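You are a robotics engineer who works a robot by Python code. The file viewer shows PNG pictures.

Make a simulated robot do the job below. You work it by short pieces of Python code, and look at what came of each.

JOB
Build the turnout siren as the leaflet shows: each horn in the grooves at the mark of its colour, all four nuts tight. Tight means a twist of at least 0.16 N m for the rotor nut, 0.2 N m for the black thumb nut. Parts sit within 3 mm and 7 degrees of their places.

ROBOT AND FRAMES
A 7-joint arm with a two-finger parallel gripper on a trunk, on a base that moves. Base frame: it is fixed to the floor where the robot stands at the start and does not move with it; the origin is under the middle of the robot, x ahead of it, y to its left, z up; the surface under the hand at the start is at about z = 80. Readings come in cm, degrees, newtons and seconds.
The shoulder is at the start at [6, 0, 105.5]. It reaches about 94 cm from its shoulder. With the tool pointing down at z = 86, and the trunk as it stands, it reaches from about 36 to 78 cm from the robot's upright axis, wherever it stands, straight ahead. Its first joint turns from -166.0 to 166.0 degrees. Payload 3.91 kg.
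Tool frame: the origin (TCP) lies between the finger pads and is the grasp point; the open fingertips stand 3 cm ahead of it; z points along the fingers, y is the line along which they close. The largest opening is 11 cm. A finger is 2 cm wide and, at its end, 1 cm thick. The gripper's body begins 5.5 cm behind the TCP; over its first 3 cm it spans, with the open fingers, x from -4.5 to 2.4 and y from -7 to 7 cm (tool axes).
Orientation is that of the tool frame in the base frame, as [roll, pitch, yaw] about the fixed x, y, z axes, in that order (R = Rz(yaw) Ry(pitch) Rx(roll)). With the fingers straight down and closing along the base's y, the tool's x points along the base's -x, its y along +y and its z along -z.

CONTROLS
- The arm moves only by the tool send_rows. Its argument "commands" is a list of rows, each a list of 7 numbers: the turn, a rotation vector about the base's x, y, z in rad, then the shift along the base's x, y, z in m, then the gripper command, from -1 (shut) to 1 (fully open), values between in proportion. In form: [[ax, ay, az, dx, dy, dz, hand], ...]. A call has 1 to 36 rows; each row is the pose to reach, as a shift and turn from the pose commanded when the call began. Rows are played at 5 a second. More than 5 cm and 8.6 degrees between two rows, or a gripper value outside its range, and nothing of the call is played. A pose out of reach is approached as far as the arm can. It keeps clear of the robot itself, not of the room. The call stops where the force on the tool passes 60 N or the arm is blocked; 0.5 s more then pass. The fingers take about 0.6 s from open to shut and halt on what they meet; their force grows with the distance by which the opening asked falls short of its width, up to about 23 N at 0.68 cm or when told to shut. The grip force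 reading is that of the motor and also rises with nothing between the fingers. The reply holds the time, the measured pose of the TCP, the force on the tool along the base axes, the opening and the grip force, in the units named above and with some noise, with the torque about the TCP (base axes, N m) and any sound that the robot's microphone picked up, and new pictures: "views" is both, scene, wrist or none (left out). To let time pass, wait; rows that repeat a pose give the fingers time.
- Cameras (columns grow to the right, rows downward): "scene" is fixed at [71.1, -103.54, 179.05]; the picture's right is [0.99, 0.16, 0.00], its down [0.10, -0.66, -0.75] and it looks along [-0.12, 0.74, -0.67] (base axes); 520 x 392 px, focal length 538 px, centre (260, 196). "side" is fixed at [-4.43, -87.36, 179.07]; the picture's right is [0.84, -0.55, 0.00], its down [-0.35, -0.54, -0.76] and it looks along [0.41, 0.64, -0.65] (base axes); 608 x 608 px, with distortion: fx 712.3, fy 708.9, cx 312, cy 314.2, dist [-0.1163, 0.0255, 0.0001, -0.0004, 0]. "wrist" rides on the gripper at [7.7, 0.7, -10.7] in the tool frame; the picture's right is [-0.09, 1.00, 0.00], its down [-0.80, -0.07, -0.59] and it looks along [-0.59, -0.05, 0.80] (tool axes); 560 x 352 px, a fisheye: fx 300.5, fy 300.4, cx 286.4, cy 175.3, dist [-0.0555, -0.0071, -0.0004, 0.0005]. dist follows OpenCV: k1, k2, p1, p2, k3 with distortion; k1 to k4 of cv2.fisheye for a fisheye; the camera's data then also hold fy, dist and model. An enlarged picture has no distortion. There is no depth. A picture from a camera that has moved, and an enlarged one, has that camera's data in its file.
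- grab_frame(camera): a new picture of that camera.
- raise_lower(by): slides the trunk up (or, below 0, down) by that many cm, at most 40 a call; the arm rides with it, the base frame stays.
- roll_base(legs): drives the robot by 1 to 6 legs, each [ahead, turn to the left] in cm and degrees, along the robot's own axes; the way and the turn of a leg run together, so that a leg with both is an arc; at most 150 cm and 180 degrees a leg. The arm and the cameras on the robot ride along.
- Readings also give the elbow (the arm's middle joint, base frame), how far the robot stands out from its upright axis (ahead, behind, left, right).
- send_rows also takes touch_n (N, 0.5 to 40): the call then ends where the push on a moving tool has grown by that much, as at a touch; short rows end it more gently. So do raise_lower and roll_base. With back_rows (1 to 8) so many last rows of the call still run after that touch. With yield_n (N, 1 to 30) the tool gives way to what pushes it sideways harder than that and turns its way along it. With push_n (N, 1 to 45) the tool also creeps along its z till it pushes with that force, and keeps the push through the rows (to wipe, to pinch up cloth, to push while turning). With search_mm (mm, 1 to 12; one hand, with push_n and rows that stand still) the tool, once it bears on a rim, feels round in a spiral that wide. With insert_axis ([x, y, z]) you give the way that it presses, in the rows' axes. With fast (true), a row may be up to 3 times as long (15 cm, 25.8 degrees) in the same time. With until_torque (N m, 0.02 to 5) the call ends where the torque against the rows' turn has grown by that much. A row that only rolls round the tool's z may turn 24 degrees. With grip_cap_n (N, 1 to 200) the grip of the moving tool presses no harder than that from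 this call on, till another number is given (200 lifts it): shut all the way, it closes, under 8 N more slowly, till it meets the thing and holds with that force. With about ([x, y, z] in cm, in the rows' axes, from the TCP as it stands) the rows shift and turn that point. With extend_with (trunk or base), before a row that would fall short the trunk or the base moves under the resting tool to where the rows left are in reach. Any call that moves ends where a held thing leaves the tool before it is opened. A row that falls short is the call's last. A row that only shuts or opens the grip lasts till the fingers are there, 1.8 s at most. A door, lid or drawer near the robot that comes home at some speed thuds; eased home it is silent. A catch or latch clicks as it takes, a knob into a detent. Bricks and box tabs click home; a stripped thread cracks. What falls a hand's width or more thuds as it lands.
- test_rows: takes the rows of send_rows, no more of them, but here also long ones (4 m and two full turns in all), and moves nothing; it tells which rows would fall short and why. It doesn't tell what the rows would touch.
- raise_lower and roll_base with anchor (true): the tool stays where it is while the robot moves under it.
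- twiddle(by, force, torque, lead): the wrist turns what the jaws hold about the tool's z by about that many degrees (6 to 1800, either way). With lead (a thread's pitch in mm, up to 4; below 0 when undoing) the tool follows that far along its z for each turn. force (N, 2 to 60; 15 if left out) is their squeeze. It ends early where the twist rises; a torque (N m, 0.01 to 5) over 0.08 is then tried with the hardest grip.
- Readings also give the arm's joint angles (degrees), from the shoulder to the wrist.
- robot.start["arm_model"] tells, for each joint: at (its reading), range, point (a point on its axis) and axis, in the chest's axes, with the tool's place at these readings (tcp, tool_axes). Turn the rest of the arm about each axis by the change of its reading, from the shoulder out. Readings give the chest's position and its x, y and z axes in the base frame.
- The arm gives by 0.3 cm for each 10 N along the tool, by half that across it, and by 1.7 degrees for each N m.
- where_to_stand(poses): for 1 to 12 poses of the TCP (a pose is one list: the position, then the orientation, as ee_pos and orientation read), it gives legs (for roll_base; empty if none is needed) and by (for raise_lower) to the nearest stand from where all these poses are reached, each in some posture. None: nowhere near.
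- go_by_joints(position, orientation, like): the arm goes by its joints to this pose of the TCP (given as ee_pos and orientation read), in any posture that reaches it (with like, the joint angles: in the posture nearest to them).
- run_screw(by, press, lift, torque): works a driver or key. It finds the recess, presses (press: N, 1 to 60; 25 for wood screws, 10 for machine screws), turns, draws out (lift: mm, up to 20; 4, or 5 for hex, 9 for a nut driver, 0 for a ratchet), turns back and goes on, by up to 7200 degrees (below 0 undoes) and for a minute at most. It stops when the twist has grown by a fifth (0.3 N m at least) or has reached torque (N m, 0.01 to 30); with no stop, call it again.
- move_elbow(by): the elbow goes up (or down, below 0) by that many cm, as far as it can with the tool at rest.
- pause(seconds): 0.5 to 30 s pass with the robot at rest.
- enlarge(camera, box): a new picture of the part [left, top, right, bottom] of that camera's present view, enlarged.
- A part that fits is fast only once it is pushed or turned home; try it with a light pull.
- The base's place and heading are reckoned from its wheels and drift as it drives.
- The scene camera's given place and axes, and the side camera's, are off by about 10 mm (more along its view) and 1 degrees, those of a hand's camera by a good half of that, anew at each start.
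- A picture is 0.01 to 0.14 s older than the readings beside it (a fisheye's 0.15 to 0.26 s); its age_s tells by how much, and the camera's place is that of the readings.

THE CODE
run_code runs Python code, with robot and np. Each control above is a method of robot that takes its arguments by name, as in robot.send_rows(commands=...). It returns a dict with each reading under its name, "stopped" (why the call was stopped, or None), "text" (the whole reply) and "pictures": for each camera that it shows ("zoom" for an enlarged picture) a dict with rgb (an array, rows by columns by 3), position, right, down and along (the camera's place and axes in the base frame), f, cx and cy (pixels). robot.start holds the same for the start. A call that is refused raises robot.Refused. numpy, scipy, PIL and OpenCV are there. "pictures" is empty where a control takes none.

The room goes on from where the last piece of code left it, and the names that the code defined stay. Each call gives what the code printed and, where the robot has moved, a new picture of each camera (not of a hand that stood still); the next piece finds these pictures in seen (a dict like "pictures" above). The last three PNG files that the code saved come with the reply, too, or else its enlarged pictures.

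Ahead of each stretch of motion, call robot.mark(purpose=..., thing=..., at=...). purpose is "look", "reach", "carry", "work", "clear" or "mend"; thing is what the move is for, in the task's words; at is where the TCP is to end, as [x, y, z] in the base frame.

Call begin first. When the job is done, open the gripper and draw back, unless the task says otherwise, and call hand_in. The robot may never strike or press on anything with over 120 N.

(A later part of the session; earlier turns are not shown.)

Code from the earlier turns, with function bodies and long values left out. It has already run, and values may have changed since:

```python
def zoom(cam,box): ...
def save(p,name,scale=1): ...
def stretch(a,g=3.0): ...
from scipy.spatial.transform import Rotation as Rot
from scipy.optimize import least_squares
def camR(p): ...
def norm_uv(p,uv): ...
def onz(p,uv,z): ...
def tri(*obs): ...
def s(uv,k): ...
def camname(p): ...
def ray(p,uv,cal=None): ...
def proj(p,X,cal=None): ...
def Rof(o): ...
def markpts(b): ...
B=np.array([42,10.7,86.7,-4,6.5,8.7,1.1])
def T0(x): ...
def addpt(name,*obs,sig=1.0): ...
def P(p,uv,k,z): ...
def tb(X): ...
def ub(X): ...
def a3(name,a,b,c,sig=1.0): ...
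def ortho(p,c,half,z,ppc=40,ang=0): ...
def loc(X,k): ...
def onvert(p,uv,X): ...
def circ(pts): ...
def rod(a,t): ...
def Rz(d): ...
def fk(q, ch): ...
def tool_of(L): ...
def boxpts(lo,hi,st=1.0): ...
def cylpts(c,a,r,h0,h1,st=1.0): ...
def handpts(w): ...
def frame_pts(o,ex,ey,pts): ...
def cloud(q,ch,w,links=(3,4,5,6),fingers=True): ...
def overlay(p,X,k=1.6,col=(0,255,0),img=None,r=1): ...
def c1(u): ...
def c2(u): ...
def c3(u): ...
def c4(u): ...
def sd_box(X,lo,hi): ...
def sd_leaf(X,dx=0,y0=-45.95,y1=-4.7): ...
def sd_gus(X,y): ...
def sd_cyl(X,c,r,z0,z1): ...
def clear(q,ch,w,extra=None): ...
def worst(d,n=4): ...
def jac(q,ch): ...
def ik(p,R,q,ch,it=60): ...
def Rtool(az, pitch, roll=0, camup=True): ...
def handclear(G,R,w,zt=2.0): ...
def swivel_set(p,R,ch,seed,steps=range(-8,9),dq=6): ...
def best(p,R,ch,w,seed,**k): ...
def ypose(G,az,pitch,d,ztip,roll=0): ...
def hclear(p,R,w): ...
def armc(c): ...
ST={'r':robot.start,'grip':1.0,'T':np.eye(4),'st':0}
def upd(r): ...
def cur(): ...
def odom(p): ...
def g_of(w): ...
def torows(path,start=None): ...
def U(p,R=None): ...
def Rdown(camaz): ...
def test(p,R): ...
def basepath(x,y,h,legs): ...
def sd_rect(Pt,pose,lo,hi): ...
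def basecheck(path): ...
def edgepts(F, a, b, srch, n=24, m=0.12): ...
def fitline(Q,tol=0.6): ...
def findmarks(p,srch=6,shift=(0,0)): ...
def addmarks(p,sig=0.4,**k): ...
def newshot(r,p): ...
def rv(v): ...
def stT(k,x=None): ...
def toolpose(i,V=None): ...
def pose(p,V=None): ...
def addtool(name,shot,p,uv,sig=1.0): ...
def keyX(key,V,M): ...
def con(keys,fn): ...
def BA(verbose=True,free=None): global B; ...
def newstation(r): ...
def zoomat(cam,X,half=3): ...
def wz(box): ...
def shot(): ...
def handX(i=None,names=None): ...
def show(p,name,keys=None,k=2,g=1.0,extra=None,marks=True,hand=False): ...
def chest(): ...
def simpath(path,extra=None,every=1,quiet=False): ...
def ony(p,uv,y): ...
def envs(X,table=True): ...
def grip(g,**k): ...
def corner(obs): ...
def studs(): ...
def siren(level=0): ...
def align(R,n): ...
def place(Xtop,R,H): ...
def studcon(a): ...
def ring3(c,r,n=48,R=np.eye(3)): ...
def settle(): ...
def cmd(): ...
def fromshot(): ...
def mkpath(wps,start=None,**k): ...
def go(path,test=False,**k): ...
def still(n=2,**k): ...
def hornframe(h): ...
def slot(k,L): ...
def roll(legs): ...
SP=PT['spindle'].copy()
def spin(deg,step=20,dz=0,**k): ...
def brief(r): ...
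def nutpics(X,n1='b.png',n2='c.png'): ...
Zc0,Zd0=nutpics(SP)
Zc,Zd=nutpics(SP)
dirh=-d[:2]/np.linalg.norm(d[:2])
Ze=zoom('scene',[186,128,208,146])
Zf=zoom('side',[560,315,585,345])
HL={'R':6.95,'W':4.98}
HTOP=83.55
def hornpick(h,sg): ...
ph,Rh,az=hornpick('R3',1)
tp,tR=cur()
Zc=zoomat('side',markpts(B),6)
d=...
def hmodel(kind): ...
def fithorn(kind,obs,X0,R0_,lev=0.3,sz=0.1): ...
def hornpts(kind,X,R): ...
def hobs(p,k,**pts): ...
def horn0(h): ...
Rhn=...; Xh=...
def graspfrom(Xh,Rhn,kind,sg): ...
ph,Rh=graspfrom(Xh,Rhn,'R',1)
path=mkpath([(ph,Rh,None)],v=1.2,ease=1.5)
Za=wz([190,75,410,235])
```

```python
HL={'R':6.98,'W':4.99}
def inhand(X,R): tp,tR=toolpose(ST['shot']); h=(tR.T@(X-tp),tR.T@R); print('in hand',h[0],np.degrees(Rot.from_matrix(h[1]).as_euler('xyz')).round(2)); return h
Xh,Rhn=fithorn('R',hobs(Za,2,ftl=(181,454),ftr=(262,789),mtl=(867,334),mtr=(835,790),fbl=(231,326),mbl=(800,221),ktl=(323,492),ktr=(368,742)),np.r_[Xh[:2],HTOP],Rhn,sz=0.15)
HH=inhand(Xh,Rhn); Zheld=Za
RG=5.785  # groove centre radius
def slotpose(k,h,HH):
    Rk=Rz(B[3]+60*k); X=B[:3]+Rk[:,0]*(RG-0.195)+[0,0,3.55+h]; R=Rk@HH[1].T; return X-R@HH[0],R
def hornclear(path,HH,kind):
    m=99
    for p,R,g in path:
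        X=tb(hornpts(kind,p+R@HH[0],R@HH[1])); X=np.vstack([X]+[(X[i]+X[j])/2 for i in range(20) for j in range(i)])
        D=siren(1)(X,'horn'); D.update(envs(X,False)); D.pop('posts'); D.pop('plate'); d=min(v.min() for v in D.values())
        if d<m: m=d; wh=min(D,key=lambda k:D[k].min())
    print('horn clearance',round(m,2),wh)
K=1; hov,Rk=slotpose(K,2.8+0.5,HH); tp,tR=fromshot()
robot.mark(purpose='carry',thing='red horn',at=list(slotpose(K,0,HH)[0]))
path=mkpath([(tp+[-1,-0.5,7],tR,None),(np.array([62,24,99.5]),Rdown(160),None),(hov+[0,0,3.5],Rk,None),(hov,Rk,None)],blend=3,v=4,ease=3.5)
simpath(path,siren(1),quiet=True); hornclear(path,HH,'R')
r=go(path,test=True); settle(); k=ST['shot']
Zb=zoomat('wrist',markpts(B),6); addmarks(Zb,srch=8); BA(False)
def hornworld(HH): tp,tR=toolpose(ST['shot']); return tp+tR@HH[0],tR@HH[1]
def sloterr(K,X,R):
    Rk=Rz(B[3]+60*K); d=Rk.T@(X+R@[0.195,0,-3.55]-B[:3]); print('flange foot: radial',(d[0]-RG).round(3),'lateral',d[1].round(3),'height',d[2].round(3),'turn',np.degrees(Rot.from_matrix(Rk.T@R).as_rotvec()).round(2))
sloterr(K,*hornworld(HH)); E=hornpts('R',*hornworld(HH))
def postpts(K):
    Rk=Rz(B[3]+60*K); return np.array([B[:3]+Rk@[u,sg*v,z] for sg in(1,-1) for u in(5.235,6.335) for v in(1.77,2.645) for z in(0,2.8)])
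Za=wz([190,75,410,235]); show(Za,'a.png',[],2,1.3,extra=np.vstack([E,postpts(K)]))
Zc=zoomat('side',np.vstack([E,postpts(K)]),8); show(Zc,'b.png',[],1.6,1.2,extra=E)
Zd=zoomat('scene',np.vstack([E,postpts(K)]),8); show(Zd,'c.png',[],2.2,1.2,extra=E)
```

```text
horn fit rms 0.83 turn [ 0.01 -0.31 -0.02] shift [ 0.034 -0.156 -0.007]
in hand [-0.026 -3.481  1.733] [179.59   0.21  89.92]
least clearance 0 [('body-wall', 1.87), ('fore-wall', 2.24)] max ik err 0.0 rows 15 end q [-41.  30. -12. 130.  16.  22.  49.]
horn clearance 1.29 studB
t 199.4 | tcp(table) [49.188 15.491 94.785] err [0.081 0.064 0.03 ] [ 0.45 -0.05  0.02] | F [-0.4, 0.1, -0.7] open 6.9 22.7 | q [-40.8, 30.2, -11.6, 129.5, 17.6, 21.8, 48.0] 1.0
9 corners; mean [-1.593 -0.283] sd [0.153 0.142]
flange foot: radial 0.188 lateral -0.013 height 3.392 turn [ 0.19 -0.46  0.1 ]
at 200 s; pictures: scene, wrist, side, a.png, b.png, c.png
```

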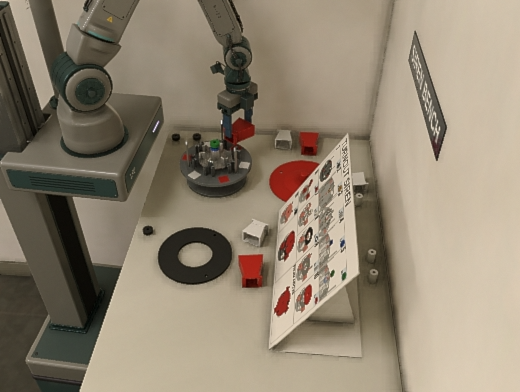

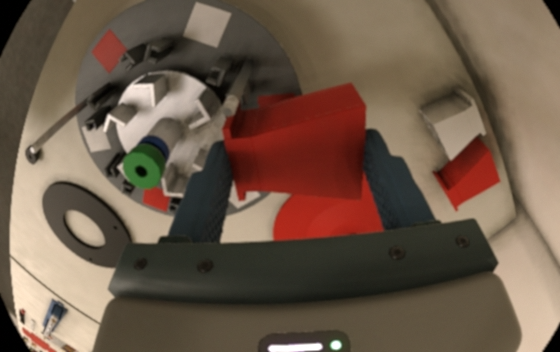

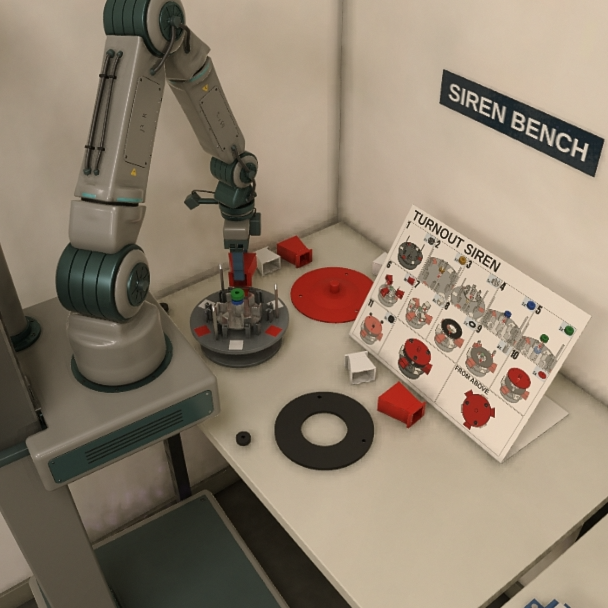

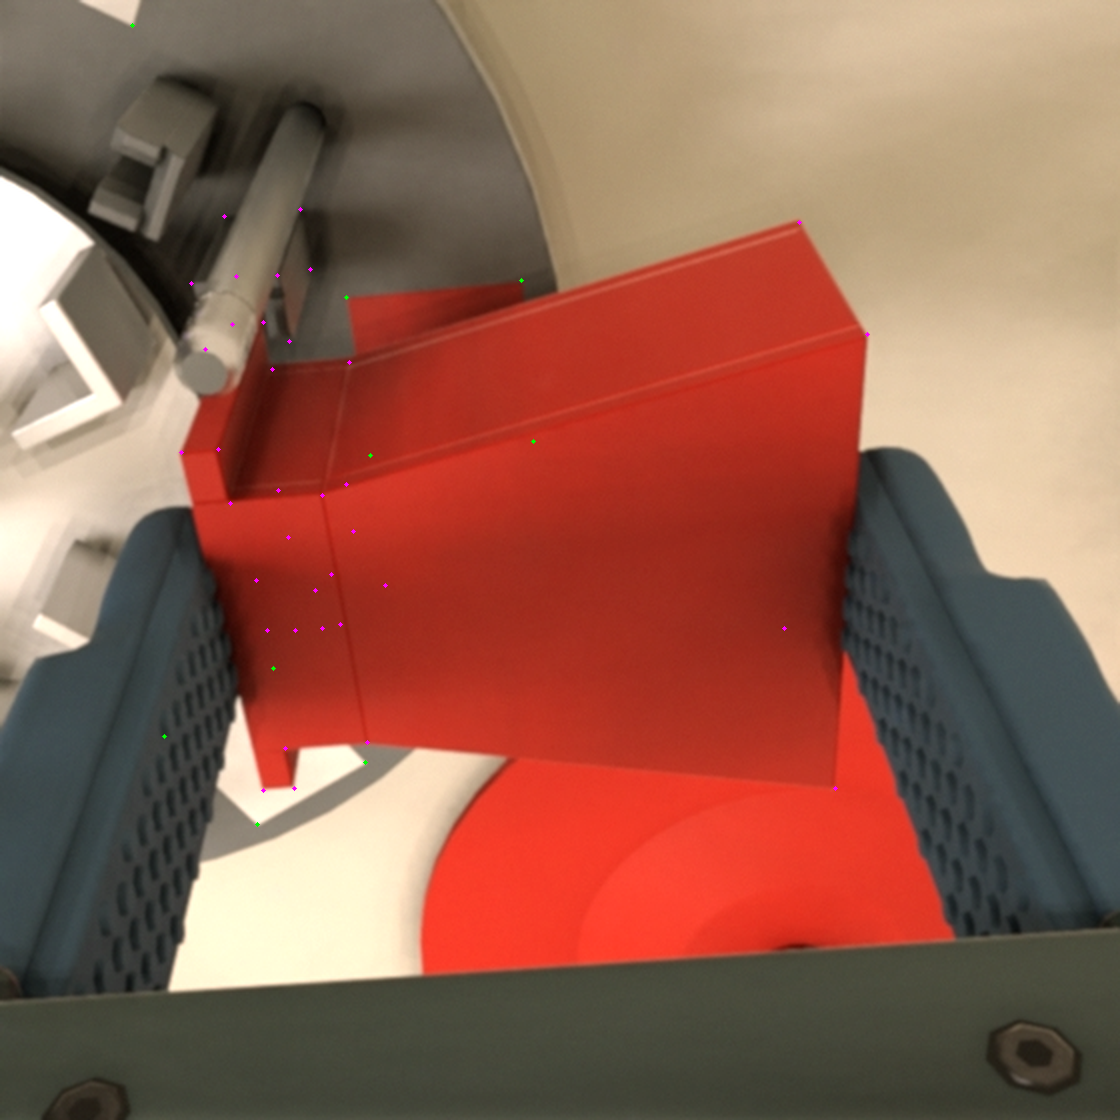

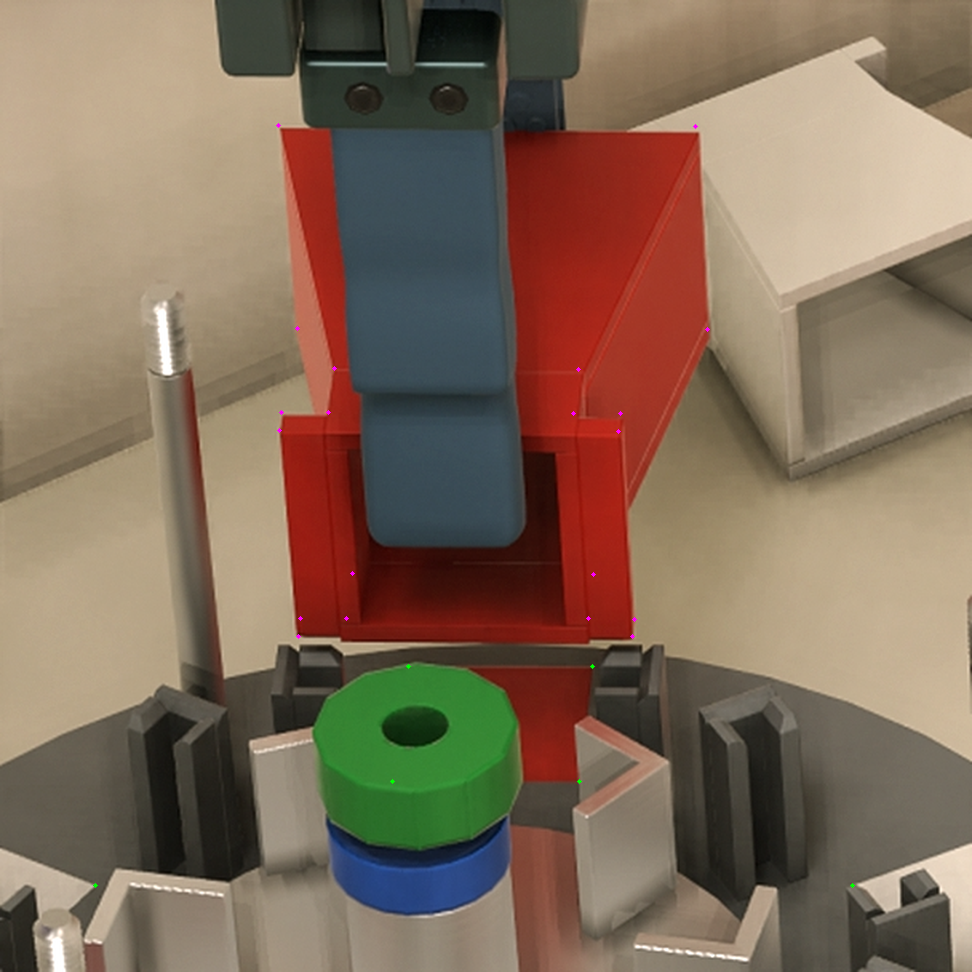

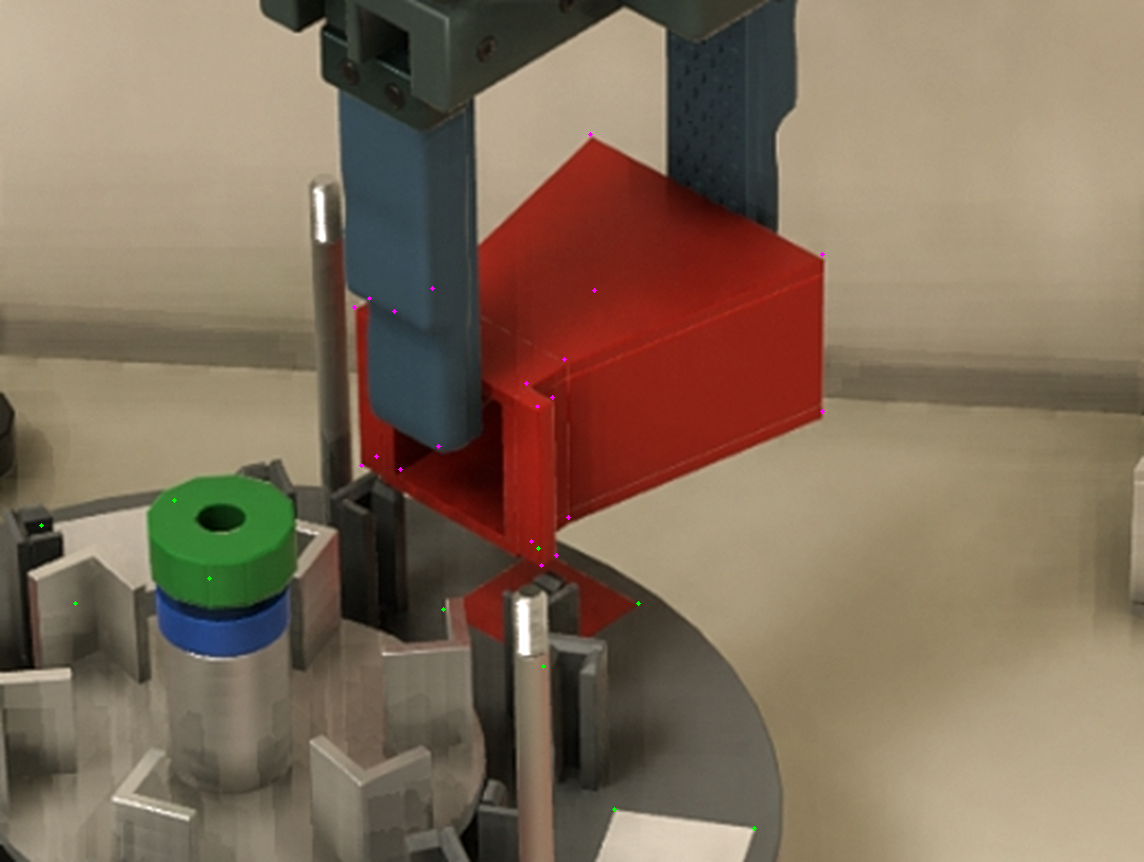

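```python
import inspect
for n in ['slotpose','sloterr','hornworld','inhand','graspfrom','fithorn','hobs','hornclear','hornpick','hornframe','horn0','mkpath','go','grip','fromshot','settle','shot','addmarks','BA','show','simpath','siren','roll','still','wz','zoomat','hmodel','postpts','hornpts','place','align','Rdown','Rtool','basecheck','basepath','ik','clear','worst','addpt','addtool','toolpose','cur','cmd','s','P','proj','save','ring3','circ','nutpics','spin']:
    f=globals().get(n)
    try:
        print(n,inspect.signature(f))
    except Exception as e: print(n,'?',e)
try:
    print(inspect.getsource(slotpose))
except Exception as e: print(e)
print(cur(),cmd())
print(HH,K)
```

```text
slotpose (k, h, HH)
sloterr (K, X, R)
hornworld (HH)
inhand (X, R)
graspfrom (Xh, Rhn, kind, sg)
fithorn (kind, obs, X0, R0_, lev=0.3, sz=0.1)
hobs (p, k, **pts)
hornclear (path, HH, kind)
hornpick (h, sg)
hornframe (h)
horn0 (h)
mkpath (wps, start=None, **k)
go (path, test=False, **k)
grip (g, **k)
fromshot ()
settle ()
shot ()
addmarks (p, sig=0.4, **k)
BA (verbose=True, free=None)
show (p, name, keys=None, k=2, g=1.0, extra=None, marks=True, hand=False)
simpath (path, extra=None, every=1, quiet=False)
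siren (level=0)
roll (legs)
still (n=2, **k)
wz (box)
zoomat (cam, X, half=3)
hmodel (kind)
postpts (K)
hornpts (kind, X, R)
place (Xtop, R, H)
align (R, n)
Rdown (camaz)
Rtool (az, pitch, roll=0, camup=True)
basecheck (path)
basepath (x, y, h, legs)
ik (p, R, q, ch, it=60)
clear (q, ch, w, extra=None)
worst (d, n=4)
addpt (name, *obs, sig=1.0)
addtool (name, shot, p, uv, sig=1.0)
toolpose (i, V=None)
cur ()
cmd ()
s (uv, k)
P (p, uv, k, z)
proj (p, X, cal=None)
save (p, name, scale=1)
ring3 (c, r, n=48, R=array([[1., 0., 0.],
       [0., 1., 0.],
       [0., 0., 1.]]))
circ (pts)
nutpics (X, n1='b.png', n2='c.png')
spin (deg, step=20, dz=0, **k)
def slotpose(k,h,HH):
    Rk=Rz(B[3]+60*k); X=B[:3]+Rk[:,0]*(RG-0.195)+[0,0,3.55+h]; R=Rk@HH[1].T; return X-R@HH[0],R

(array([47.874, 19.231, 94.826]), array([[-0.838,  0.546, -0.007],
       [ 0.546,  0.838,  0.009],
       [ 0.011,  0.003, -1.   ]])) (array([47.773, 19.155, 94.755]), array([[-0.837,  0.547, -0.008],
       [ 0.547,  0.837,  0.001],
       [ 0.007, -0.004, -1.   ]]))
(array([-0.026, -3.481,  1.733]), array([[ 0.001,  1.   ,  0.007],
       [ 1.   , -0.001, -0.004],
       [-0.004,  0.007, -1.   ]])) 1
at 200 s; pictures: none, as the robot has not moved
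```

```python
fromshot()
p1,R1=slotpose(1,3.05,HH); p2,R2=slotpose(1,-0.2,HH)
dr=Rz(B[3]+60)[:,0]*0.02
path=mkpath([(p1+dr,R1,None),(p2+dr,R2,None)],v=0.55,blend=0.05)
for q in path: print(q[0],q[2])
```

```text
[47.851 19.243 94.783] -1.0
[47.787 19.177 94.515] -1.0
[47.784 19.173 94.036] -1.0
[47.784 19.173 93.556] -1.0
[47.784 19.173 93.077] -1.0
[47.784 19.173 92.597] -1.0
[47.784 19.173 92.117] -1.0
[47.784 19.173 91.638] -1.0
[47.784 19.173 91.35 ] -1.0
[47.784 19.173 91.254] -1.0
at 200 s; pictures: none, as the robot has not moved
```

```python
robot.mark(purpose='carry',thing='red horn',at=[float(v) for v in p2])
r=go(path,touch_n=5)
shot(); 
Xw,Rw=hornworld(HH); sloterr(1,Xw,Rw)
Zc=zoomat('side',hornpts('R',Xw,Rw),25); Zd=zoomat('scene',hornpts('R',Xw,Rw),15); Za=wz([170,55,430,255])
show(Za,'a.png',keys=[],k=2,extra=hornpts('R',Xw,Rw)); show(Zc,'b.png',keys=[],k=1,extra=hornpts('R',Xw,Rw)); show(Zd,'c.png',keys=[],k=1,extra=hornpts('R',Xw,Rw))
```

```text
t 202.4 | tcp(table) [49.165 15.614 91.566] err [0.039 0.167 0.312] [-0.2   0.25  0.04] | F [0.6, 0.5, 2.2] open 6.9 22.7 | q [-39.1, 35.2, -9.4, 129.0, 19.0, 17.7, 46.8] 0.9
   ["stopped in row 10: the force on the tool changed by as much as was asked; the commanded pose now lies on the row's line, as far along as the tool got"]
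flange foot: radial 0.055 lateral 0.171 height 0.108 turn [0.08 0.32 0.1 ]
at 202 s; pictures: scene, wrist, side, a.png, b.png, c.png
```

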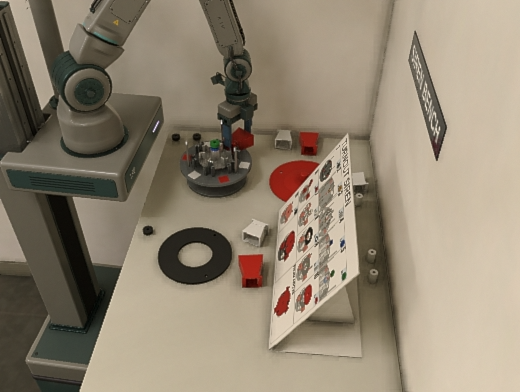

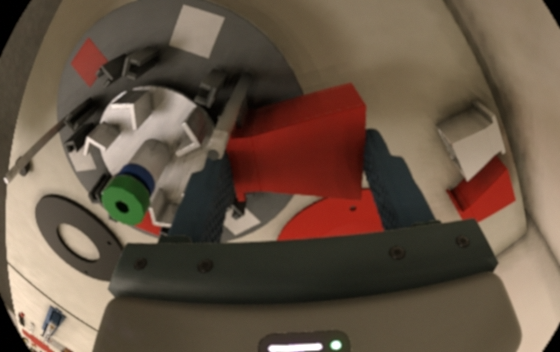

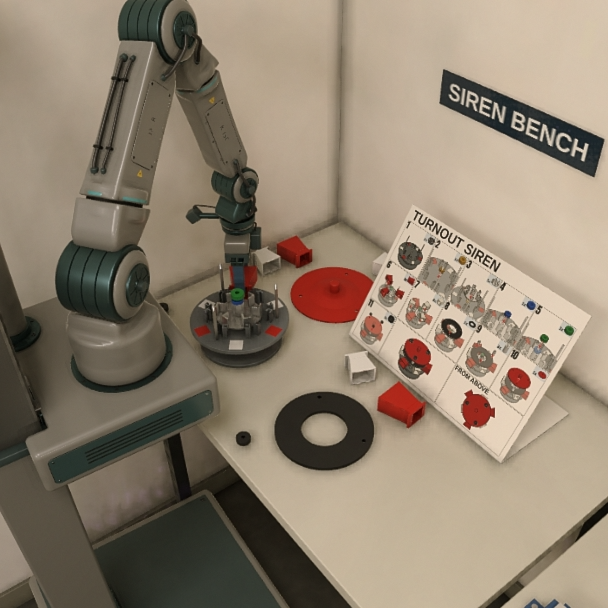

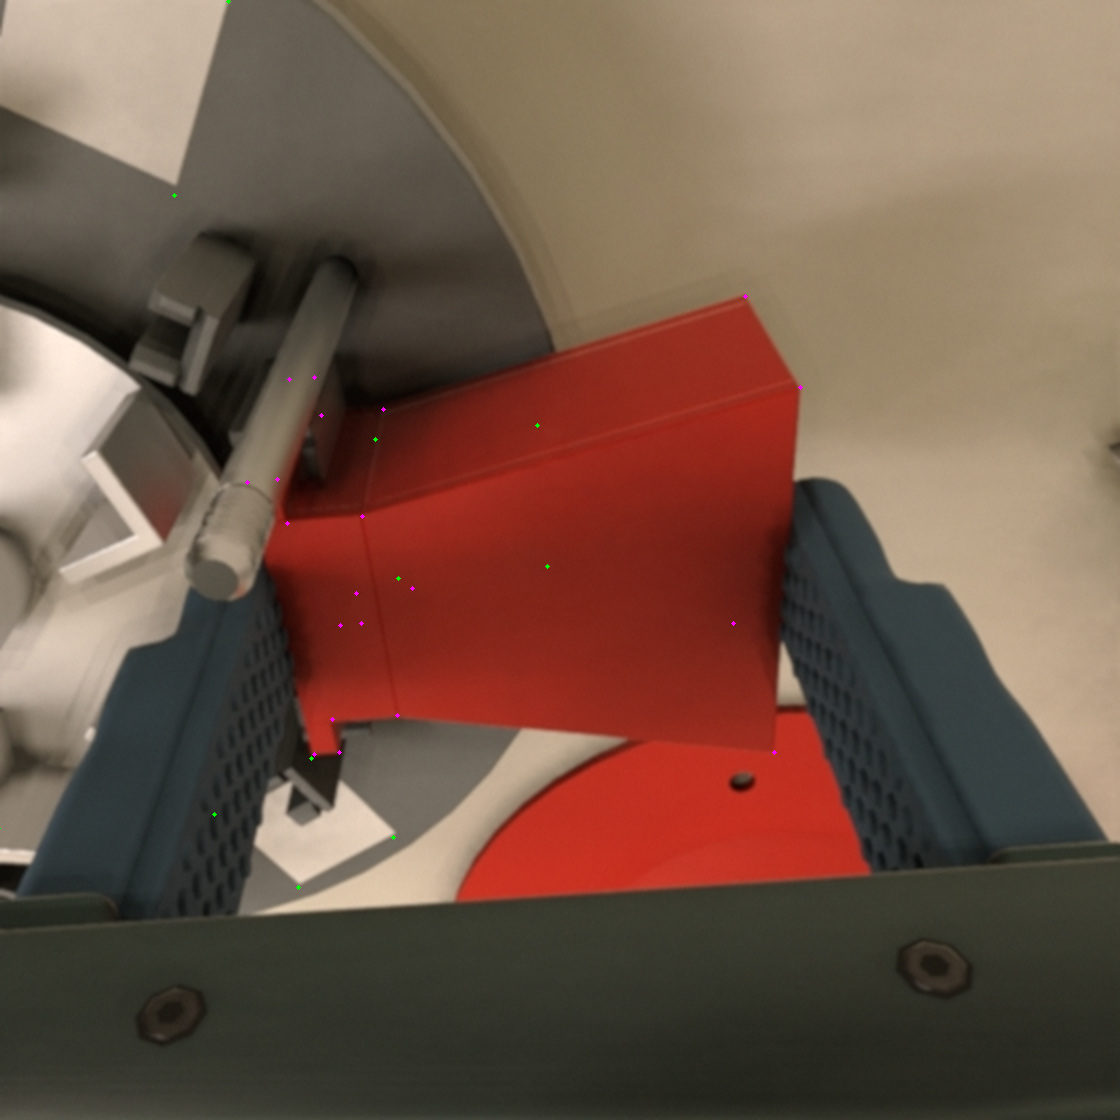

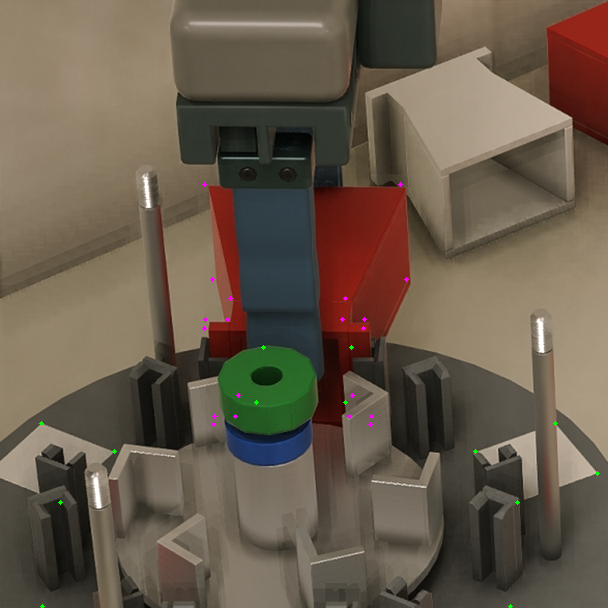

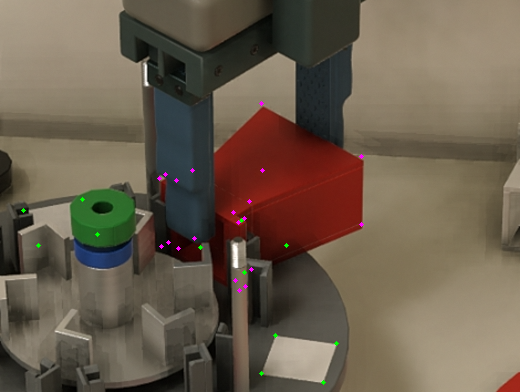

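```python
Xh,Rhn=horn0('R2'); pg,Rg=graspfrom(Xh,Rhn,'R',1); print(tb(pg))
pc,Rc=cur()
hov=pg+[0,0,2.4]
path=mkpath([(pc+[0,0,4.5],Rc,g_of(7.7)),(pc+[4,2.5,5.5],Rc,g_of(7.7)),(hov+[0,0,4],Rg,g_of(7.9)),(hov,Rg,g_of(7.9))],start=(pc,Rc),g0=g_of(7.7),blend=2.0)
simpath(path,siren(1))
```

```text
[69.577 24.53  85.35 ]
0 [49.2 15.6 92.4] [-40.  34. -10. 129.  19.  19.  47.] 0.0 [('fing-posts', 0.43), ('fing-studB', 2.58)]
1 [49.2 15.6 94.8] [-42.  31. -12. 129.  17.  23.  49.] 0.0 [('fing-studB', 2.58), ('fing-posts', 2.87)]
2 [51.7 16.9 96.7] [-43.  30. -14. 124.  16.  28.  50.] 0.0 [('fing-studB', 3.59), ('fing-posts', 4.73)]
3 [55.  18.5 96.5] [-42.  34. -13. 117.  15.  32.  48.] 0.0 [('fing-posts', 5.73), ('body-lwall', 6.33)]
4 [58.  19.7 95.5] [-40.  38. -11. 110.  13.  34.  42.] 0.0 [('body-lwall', 6.05), ('fore-lwall', 6.78)]
5 [61.  21.  94.6] [-38.  42. -10. 103.  11.  36.  37.] 0.0 [('body-lwall', 5.24), ('fore-lwall', 5.55)]
6 [64.  22.2 93.6] [-36.  46.  -8.  96.   9.  39.  32.] 0.0 [('body-lwall', 4.08), ('fing-lwall', 4.3)]
7 [67.1 23.5 92.6] [-34.  51.  -6.  88.   7.  42.  26.] 0.0 [('body-lwall', 3.01), ('fing-lwall', 3.08)]
8 [69.5 24.5 91. ] [-33.  55.  -4.  81.   5.  44.  22.] 0.0 [('fing-lwall', 2.12), ('fore-lwall', 2.15)]
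9 [69.6 24.5 88.6] [-33.  58.  -4.  80.   5.  42.  21.] 0.0 [('fing-lwall', 2.1), ('fore-lwall', 2.13)]
10 [69.6 24.5 87.8] [-32.  59.  -4.  80.   5.  41.  21.] 0.0 [('fing-lwall', 2.1), ('fore-lwall', 2.13)]
least clearance 0 [('fing-posts', 0.43), ('fing-studB', 2.58)] max ik err 0.0 rows 11 end q [-32.  59.  -4.  80.   5.  41.  21.]
at 202 s; pictures: none, as the robot has not moved
```

```python
robot.mark(purpose='clear',thing='red horn',at=[float(v) for v in pc+[0,0,4.5]])
grip(g_of(7.7))
robot.mark(purpose='reach',thing='red horn',at=[float(v) for v in pg])
path=mkpath([(pc+[0,0,4.5],Rc,g_of(7.7)),(pc+[4,2.5,5.5],Rc,g_of(7.7)),(hov+[0,0,4],Rg,g_of(7.9)),(hov,Rg,g_of(7.9))],blend=2.0,v=4.0)
r=go(path)
settle()
Za=wz([190,75,410,235]); show(Za,'a.png',keys=[],k=2,extra=hornpts('R',Xh,Rhn),marks=False)
Xs,Rs=slotpose(1,0,(np.zeros(3),np.eye(3)))
Zc=zoomat('side',hornpts('R',Xs,Rs),25); Zd=zoomat('scene',hornpts('R',Xs,Rs),15)
show(Zc,'b.png',keys=[],k=1,extra=hornpts('R',Xs,Rs)); show(Zd,'c.png',keys=[],k=1,extra=hornpts('R',Xs,Rs))
```

```text
t 203.0 None open 7.71 0.2 F [0.2, 0.0, -0.3] [49.191 15.412 91.446] []
t 205.8 | tcp(table) [69.586 24.66  87.942] err [-0.     0.13   0.192] [-0.19 -0.11 -0.35] | F [-0.4, -0.8, 0.2] open 7.93 0.0 | q [-32.4, 58.6, -4.1, 80.0, 5.1, 41.5, 22.0] 0.9
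at 206 s; pictures: scene, wrist, side, a.png, b.png, c.png
```

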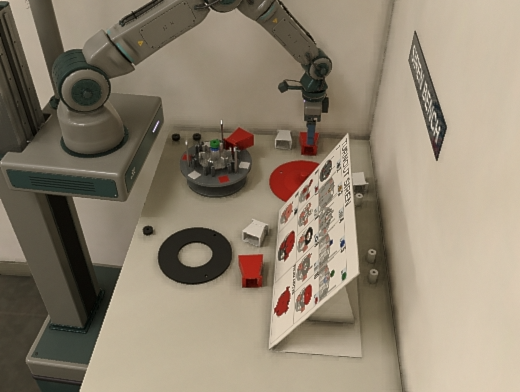

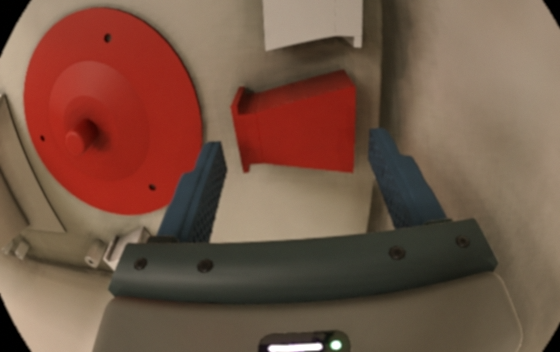

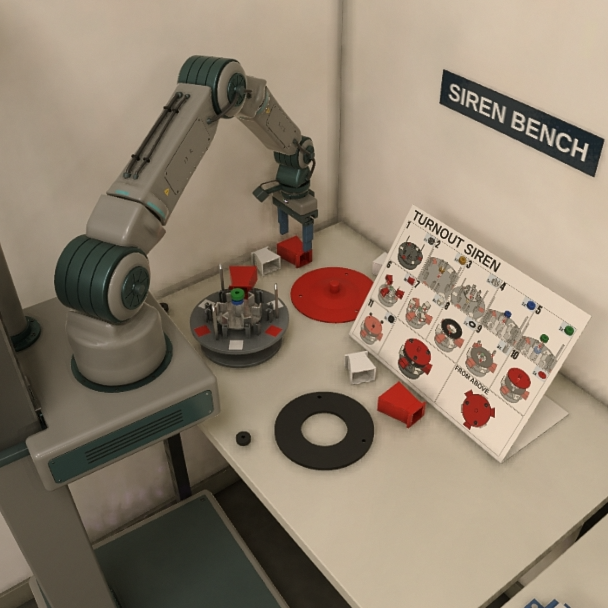

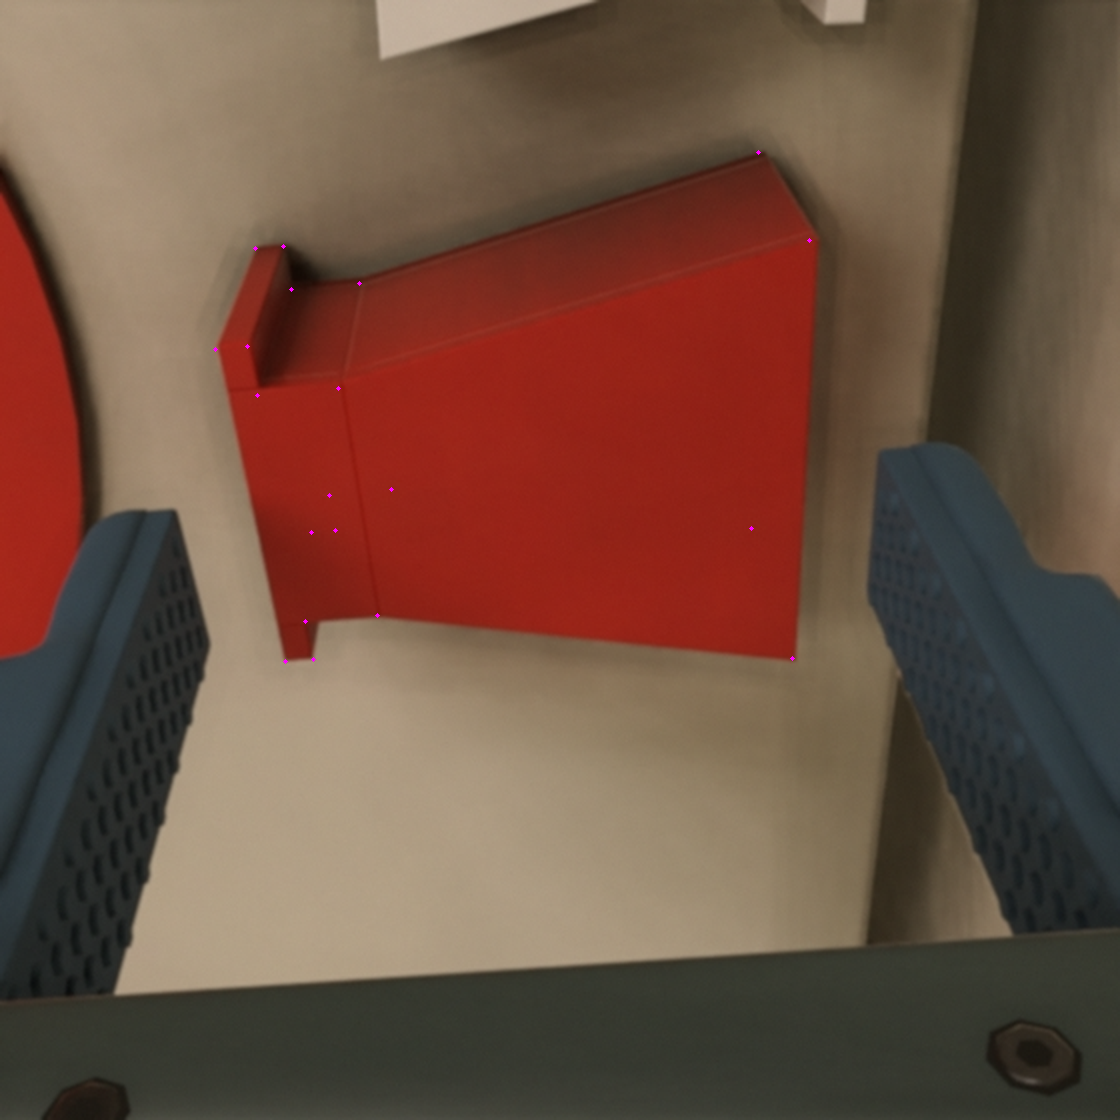

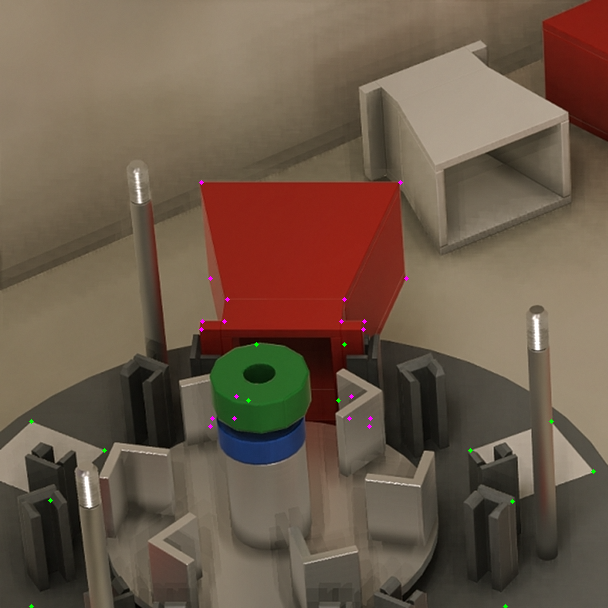

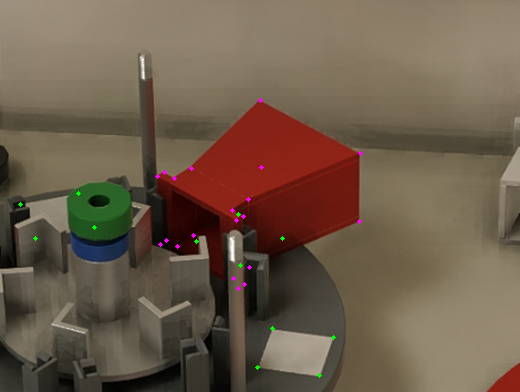

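```python
Xh,Rhn=fithorn('R',hobs(Za,2,ftl=(218,347),ftr=(286,661),mtl=(818,238),mtr=(796,660),fbl=(258,247),mbl=(765,153),ktr=(378,617)),Xh,Rhn)
pg,Rg=graspfrom(Xh,Rhn,'R',1); pg[2]=HTOP+1.8
fromshot(); print(pg-cmd()[0])
path=mkpath([(pg+[0,0,1.6],Rg,None),(pg,Rg,None)],v=1.2,blend=0.3)
r=go(path,touch_n=8); grip(-1); shot()
Za=wz([190,75,410,235]); show(Za,'a.png',keys=[],k=2,extra=hornpts('R',Xh,Rhn),marks=False)
```

```text
horn fit rms 0.6 turn [-0.01 -0.21 -0.29] shift [-0.072  0.049  0.107]
[-0.06  -0.002 -2.591]
t 207.9 | tcp(table) [69.45  24.579 85.242] err [-0.075 -0.012 -0.108] [0.4  0.04 0.05] | F [0.4, -0.4, -1.2] open 7.93 0.0 | q [-31.9, 61.2, -3.5, 79.7, 5.4, 39.1, 21.7] 0.9
t 209.1 None open 6.9 23.2 F [-0.8, -0.6, 0.9] [69.34  24.587 85.392] []
at 209 s; pictures: scene, wrist, side, a.png
```

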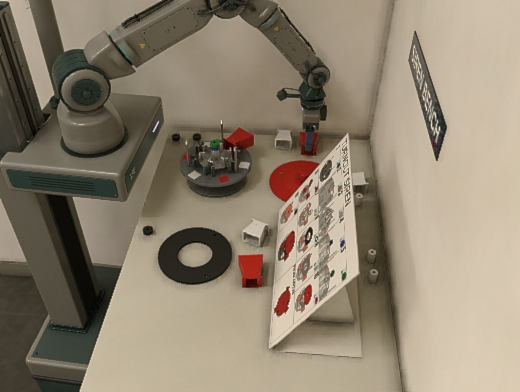

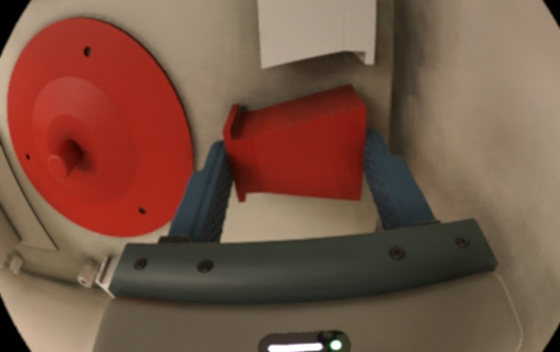

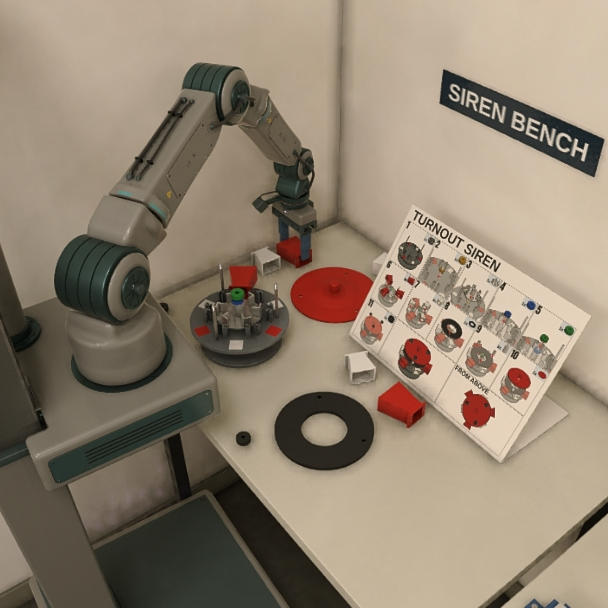

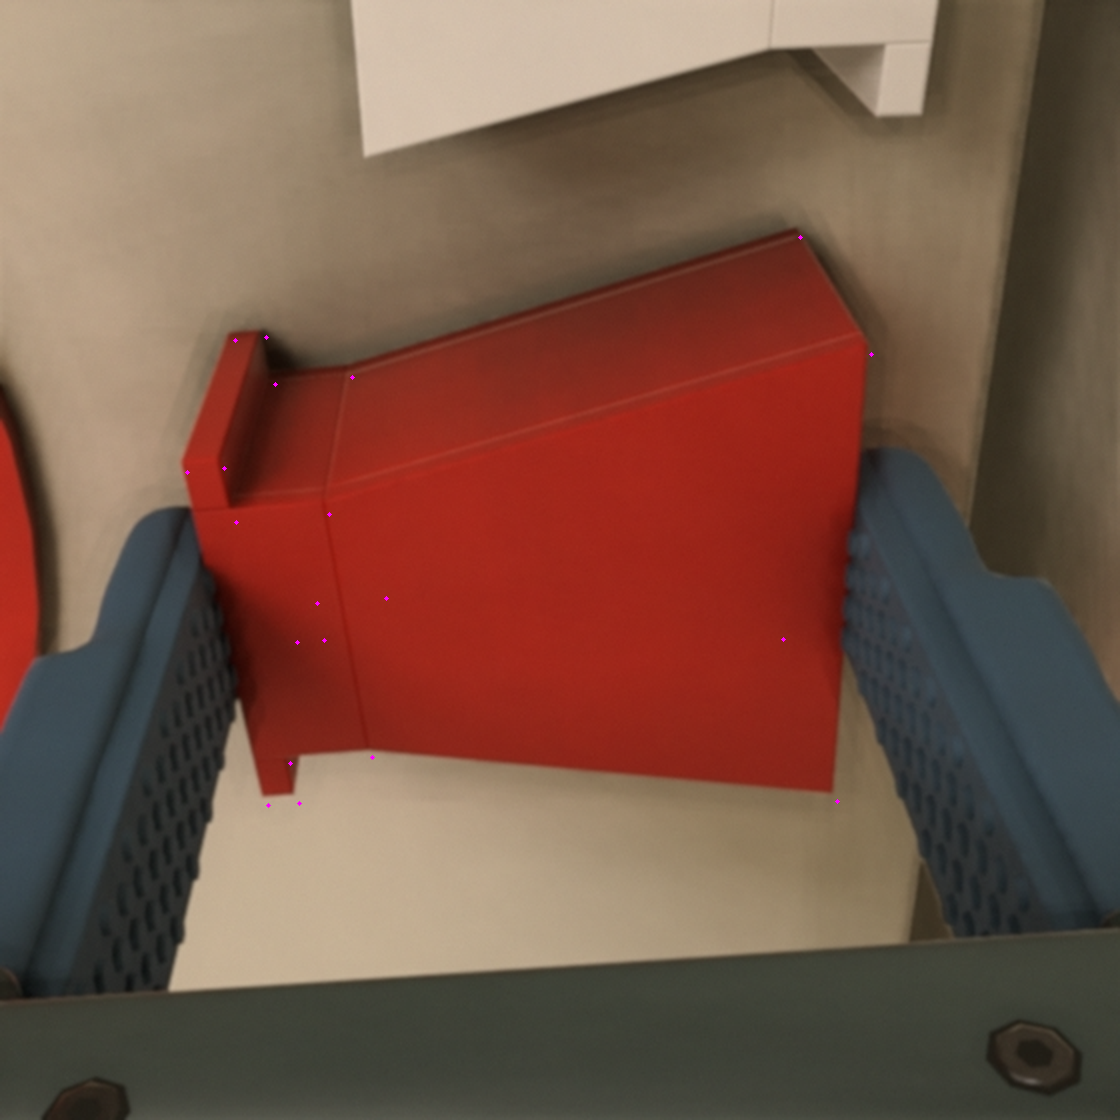

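```python
Xw,Rw=fithorn('R',hobs(Za,2,ftl=(183,461),ftr=(263,795),mtl=(866,341),mtr=(833,792),fbl=(231,333),mbl=(796,229),ktr=(367,749)),Xh,Rhn,sz=0.2,lev=0.6)
HH=inhand(Xw,Rw); K=5
def azof(R): return np.degrees(np.arctan2(R[1,0],R[0,0]))
def turnpath(pts,R0_,R1_,total,fr):
    # waypoints with the yaw spread by the fractions fr; the rest tilt blended
    Re=Rz(-total)@R1_; dl=Rot.from_matrix(Re@R0_.T).as_rotvec()
    return [(np.array(p,float),Rz(total*f)@rv(dl*f)@R0_,None) for p,f in zip(pts,fr)]
ph,Rh=slotpose(K,3.4,HH); pc,Rc=cmd(); tot=(azof(Rh)-azof(Rc)+180)%360-180; print(ph,tot)
out=Rz(B[3]+60*K)[:,0]
pts=[pc+[0,-0.3,5],pc+[-2,-6,10],np.array([60,10,98.5]),ph+out*4+[3,0,3.5],ph+out*1.5+[0,0,1.2],ph]
wps=turnpath(pts,Rc,Rh,tot,[0,0.12,0.5,0.9,1,1])
path=mkpath(wps,w=8.2,blend=2.5)
simpath(path,siren(1),every=2); hornclear(path[3:],HH,'R')
print(robot.test_rows(commands=torows(path,cmd()))['text'])
```

```text
horn fit rms 0.49 turn [-0.01 -0.27 -0.  ] shift [-0.091 -0.049 -0.066]
in hand [-0.115 -3.483  1.719] [179.52  -0.34  90.02]
[47.023  3.511 94.874] -157.99210291311886
0 [69.5 24.5 86.2] [-32.  61.  -4.  80.   5.  40.  22.] 0.0 [('fore-lwall', 2.13), ('body-lwall', 2.14)]
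2 [68.9 22.9 91.6] [-32.  53.  -5.  85.   6.  43.  25.] 0.0 [('body-lwall', 3.69), ('fore-lwall', 3.78)]
4 [66.9 18.4 95.4] [-32.  45.  -9.  94.  10.  42.  34.] 0.0 [('body-lwall', 7.86), ('fore-lwall', 8.19)]
6 [65.2 14.8 96.3] [-32.  42. -13. 100.  14.  39.  43.] 0.0 [('body-lwall', 9.73), ('fore-lwall', 11.75)]
8 [63.5 11.3 97.1] [-32.  39. -17. 106.  18.  38.  53.] 0.0 [('body-lwall', 11.63), ('fing-plate', 11.88)]
10 [61.8  7.8 97.9] [-32.  36. -21. 111.  21.  37.  61.] 0.0 [('body-studC', 11.13), ('fing-plate', 11.19)]
12 [59.9  4.6 98.5] [-33.  33. -26. 116.  25.  35.  70.] 0.0 [('fing-studC', 9.08), ('body-studC', 10.25)]
14 [57.6  2.3 98.5] [-34.  32. -29. 121.  28.  34.  79.] 0.0 [('fing-studC', 6.93), ('body-studC', 9.46)]
16 [55.4 -0.1 98.4] [-35.  30. -33. 126.  32.  32.  88.] 0.0 [('fing-studC', 5.61), ('fing-posts', 9.11)]
18 [53.2 -2.5 98.4] [-35.  29. -37. 130.  36.  31.  97.] 0.0 [('fing-studC', 5.58), ('fing-posts', 9.04)]
20 [50.4 -3.2 97.6] [-37.  29. -40. 135.  41.  28. 106.] 0.0 [('fing-studC', 5.26), ('fing-posts', 7.8)]
22 [47.4 -0.7 95.4] [-39.  29. -36. 140.  50.  22. 112.] 0.0 [('fing-studC', 2.85), ('fing-posts', 3.85)]
23 [47.2 -0.1 94.9] [-39.  30. -35. 141.  52.  21. 111.] 0.0 [('fing-studC', 2.55), ('fing-posts', 3.11)]
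least clearance 0 [('fore-lwall', 2.13), ('body-lwall', 2.14)] max ik err 0.0 rows 24 end q [-39.  30. -35. 141.  52.  21. 111.]
horn clearance 1.18 studC
every row is in reach
at 209 s; pictures: scene, wrist, side
```

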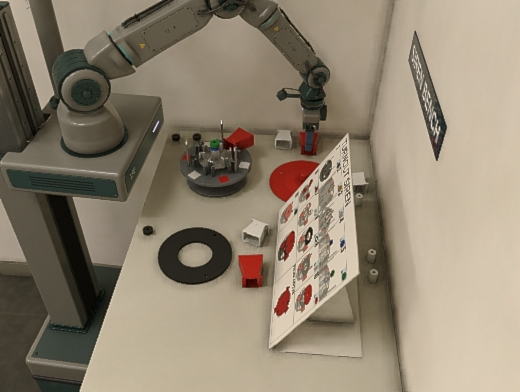

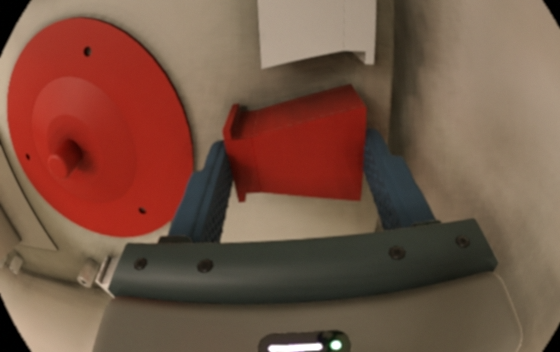

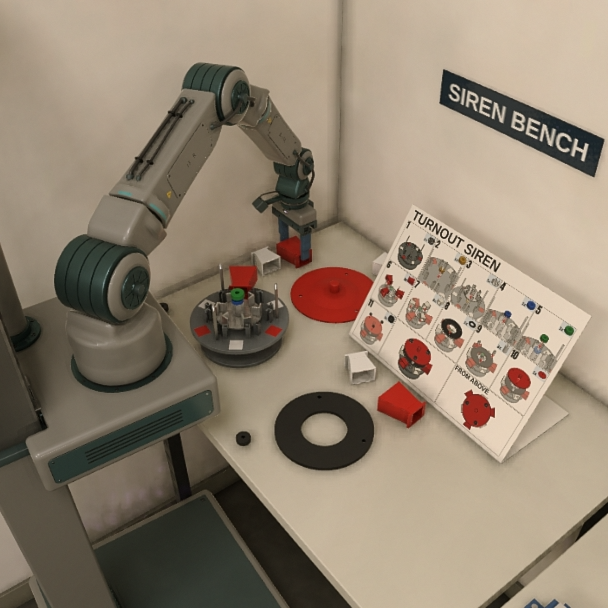

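```python
robot.mark(purpose='carry',thing='red horn',at=[float(v) for v in slotpose(K,0,HH)[0]])
r=go(path); settle()
def slotshot(kind):
    Xw,Rw=hornworld(HH); E=np.vstack([hornpts(kind,Xw,Rw),postpts(K)])
    wp=ST['wp']; Zm=wz([60,0,400,260]); 
    try: addmarks(Zm,srch=8)
    except Exception as e: print('marks',e)
    BA(False); Xw,Rw=hornworld(HH); sloterr(K,Xw,Rw); E=np.vstack([hornpts(kind,Xw,Rw),postpts(K)])
    Zc=zoomat('side',E,20); Zd=zoomat('scene',E,12)
    show(Zm,'a.png',keys=[],k=2,extra=E); show(Zc,'b.png',keys=[],k=2,extra=E); show(Zd,'c.png',keys=[],k=2,extra=E)
    return Zm,Zc,Zd
Zm,Zc,Zd=slotshot('R')
```

```text
t 214.2 | tcp(table) [46.949 -0.159 94.717] err [-0.201 -0.068 -0.157] [-0.31 -0.4   0.33] | F [-0.3, -0.7, -0.1] open 6.9 23.0 | q [-37.5, 29.3, -33.8, 141.5, 51.7, 19.6, 110.7] 0.9
7 corners; mean [-1.486 -1.599] sd [1.124 0.367]
flange foot: radial 0.092 lateral -0.263 height 3.262 turn [ 0.25 -0.42  0.38]
at 215 s; pictures: scene, wrist, side, a.png, b.png, c.png
```

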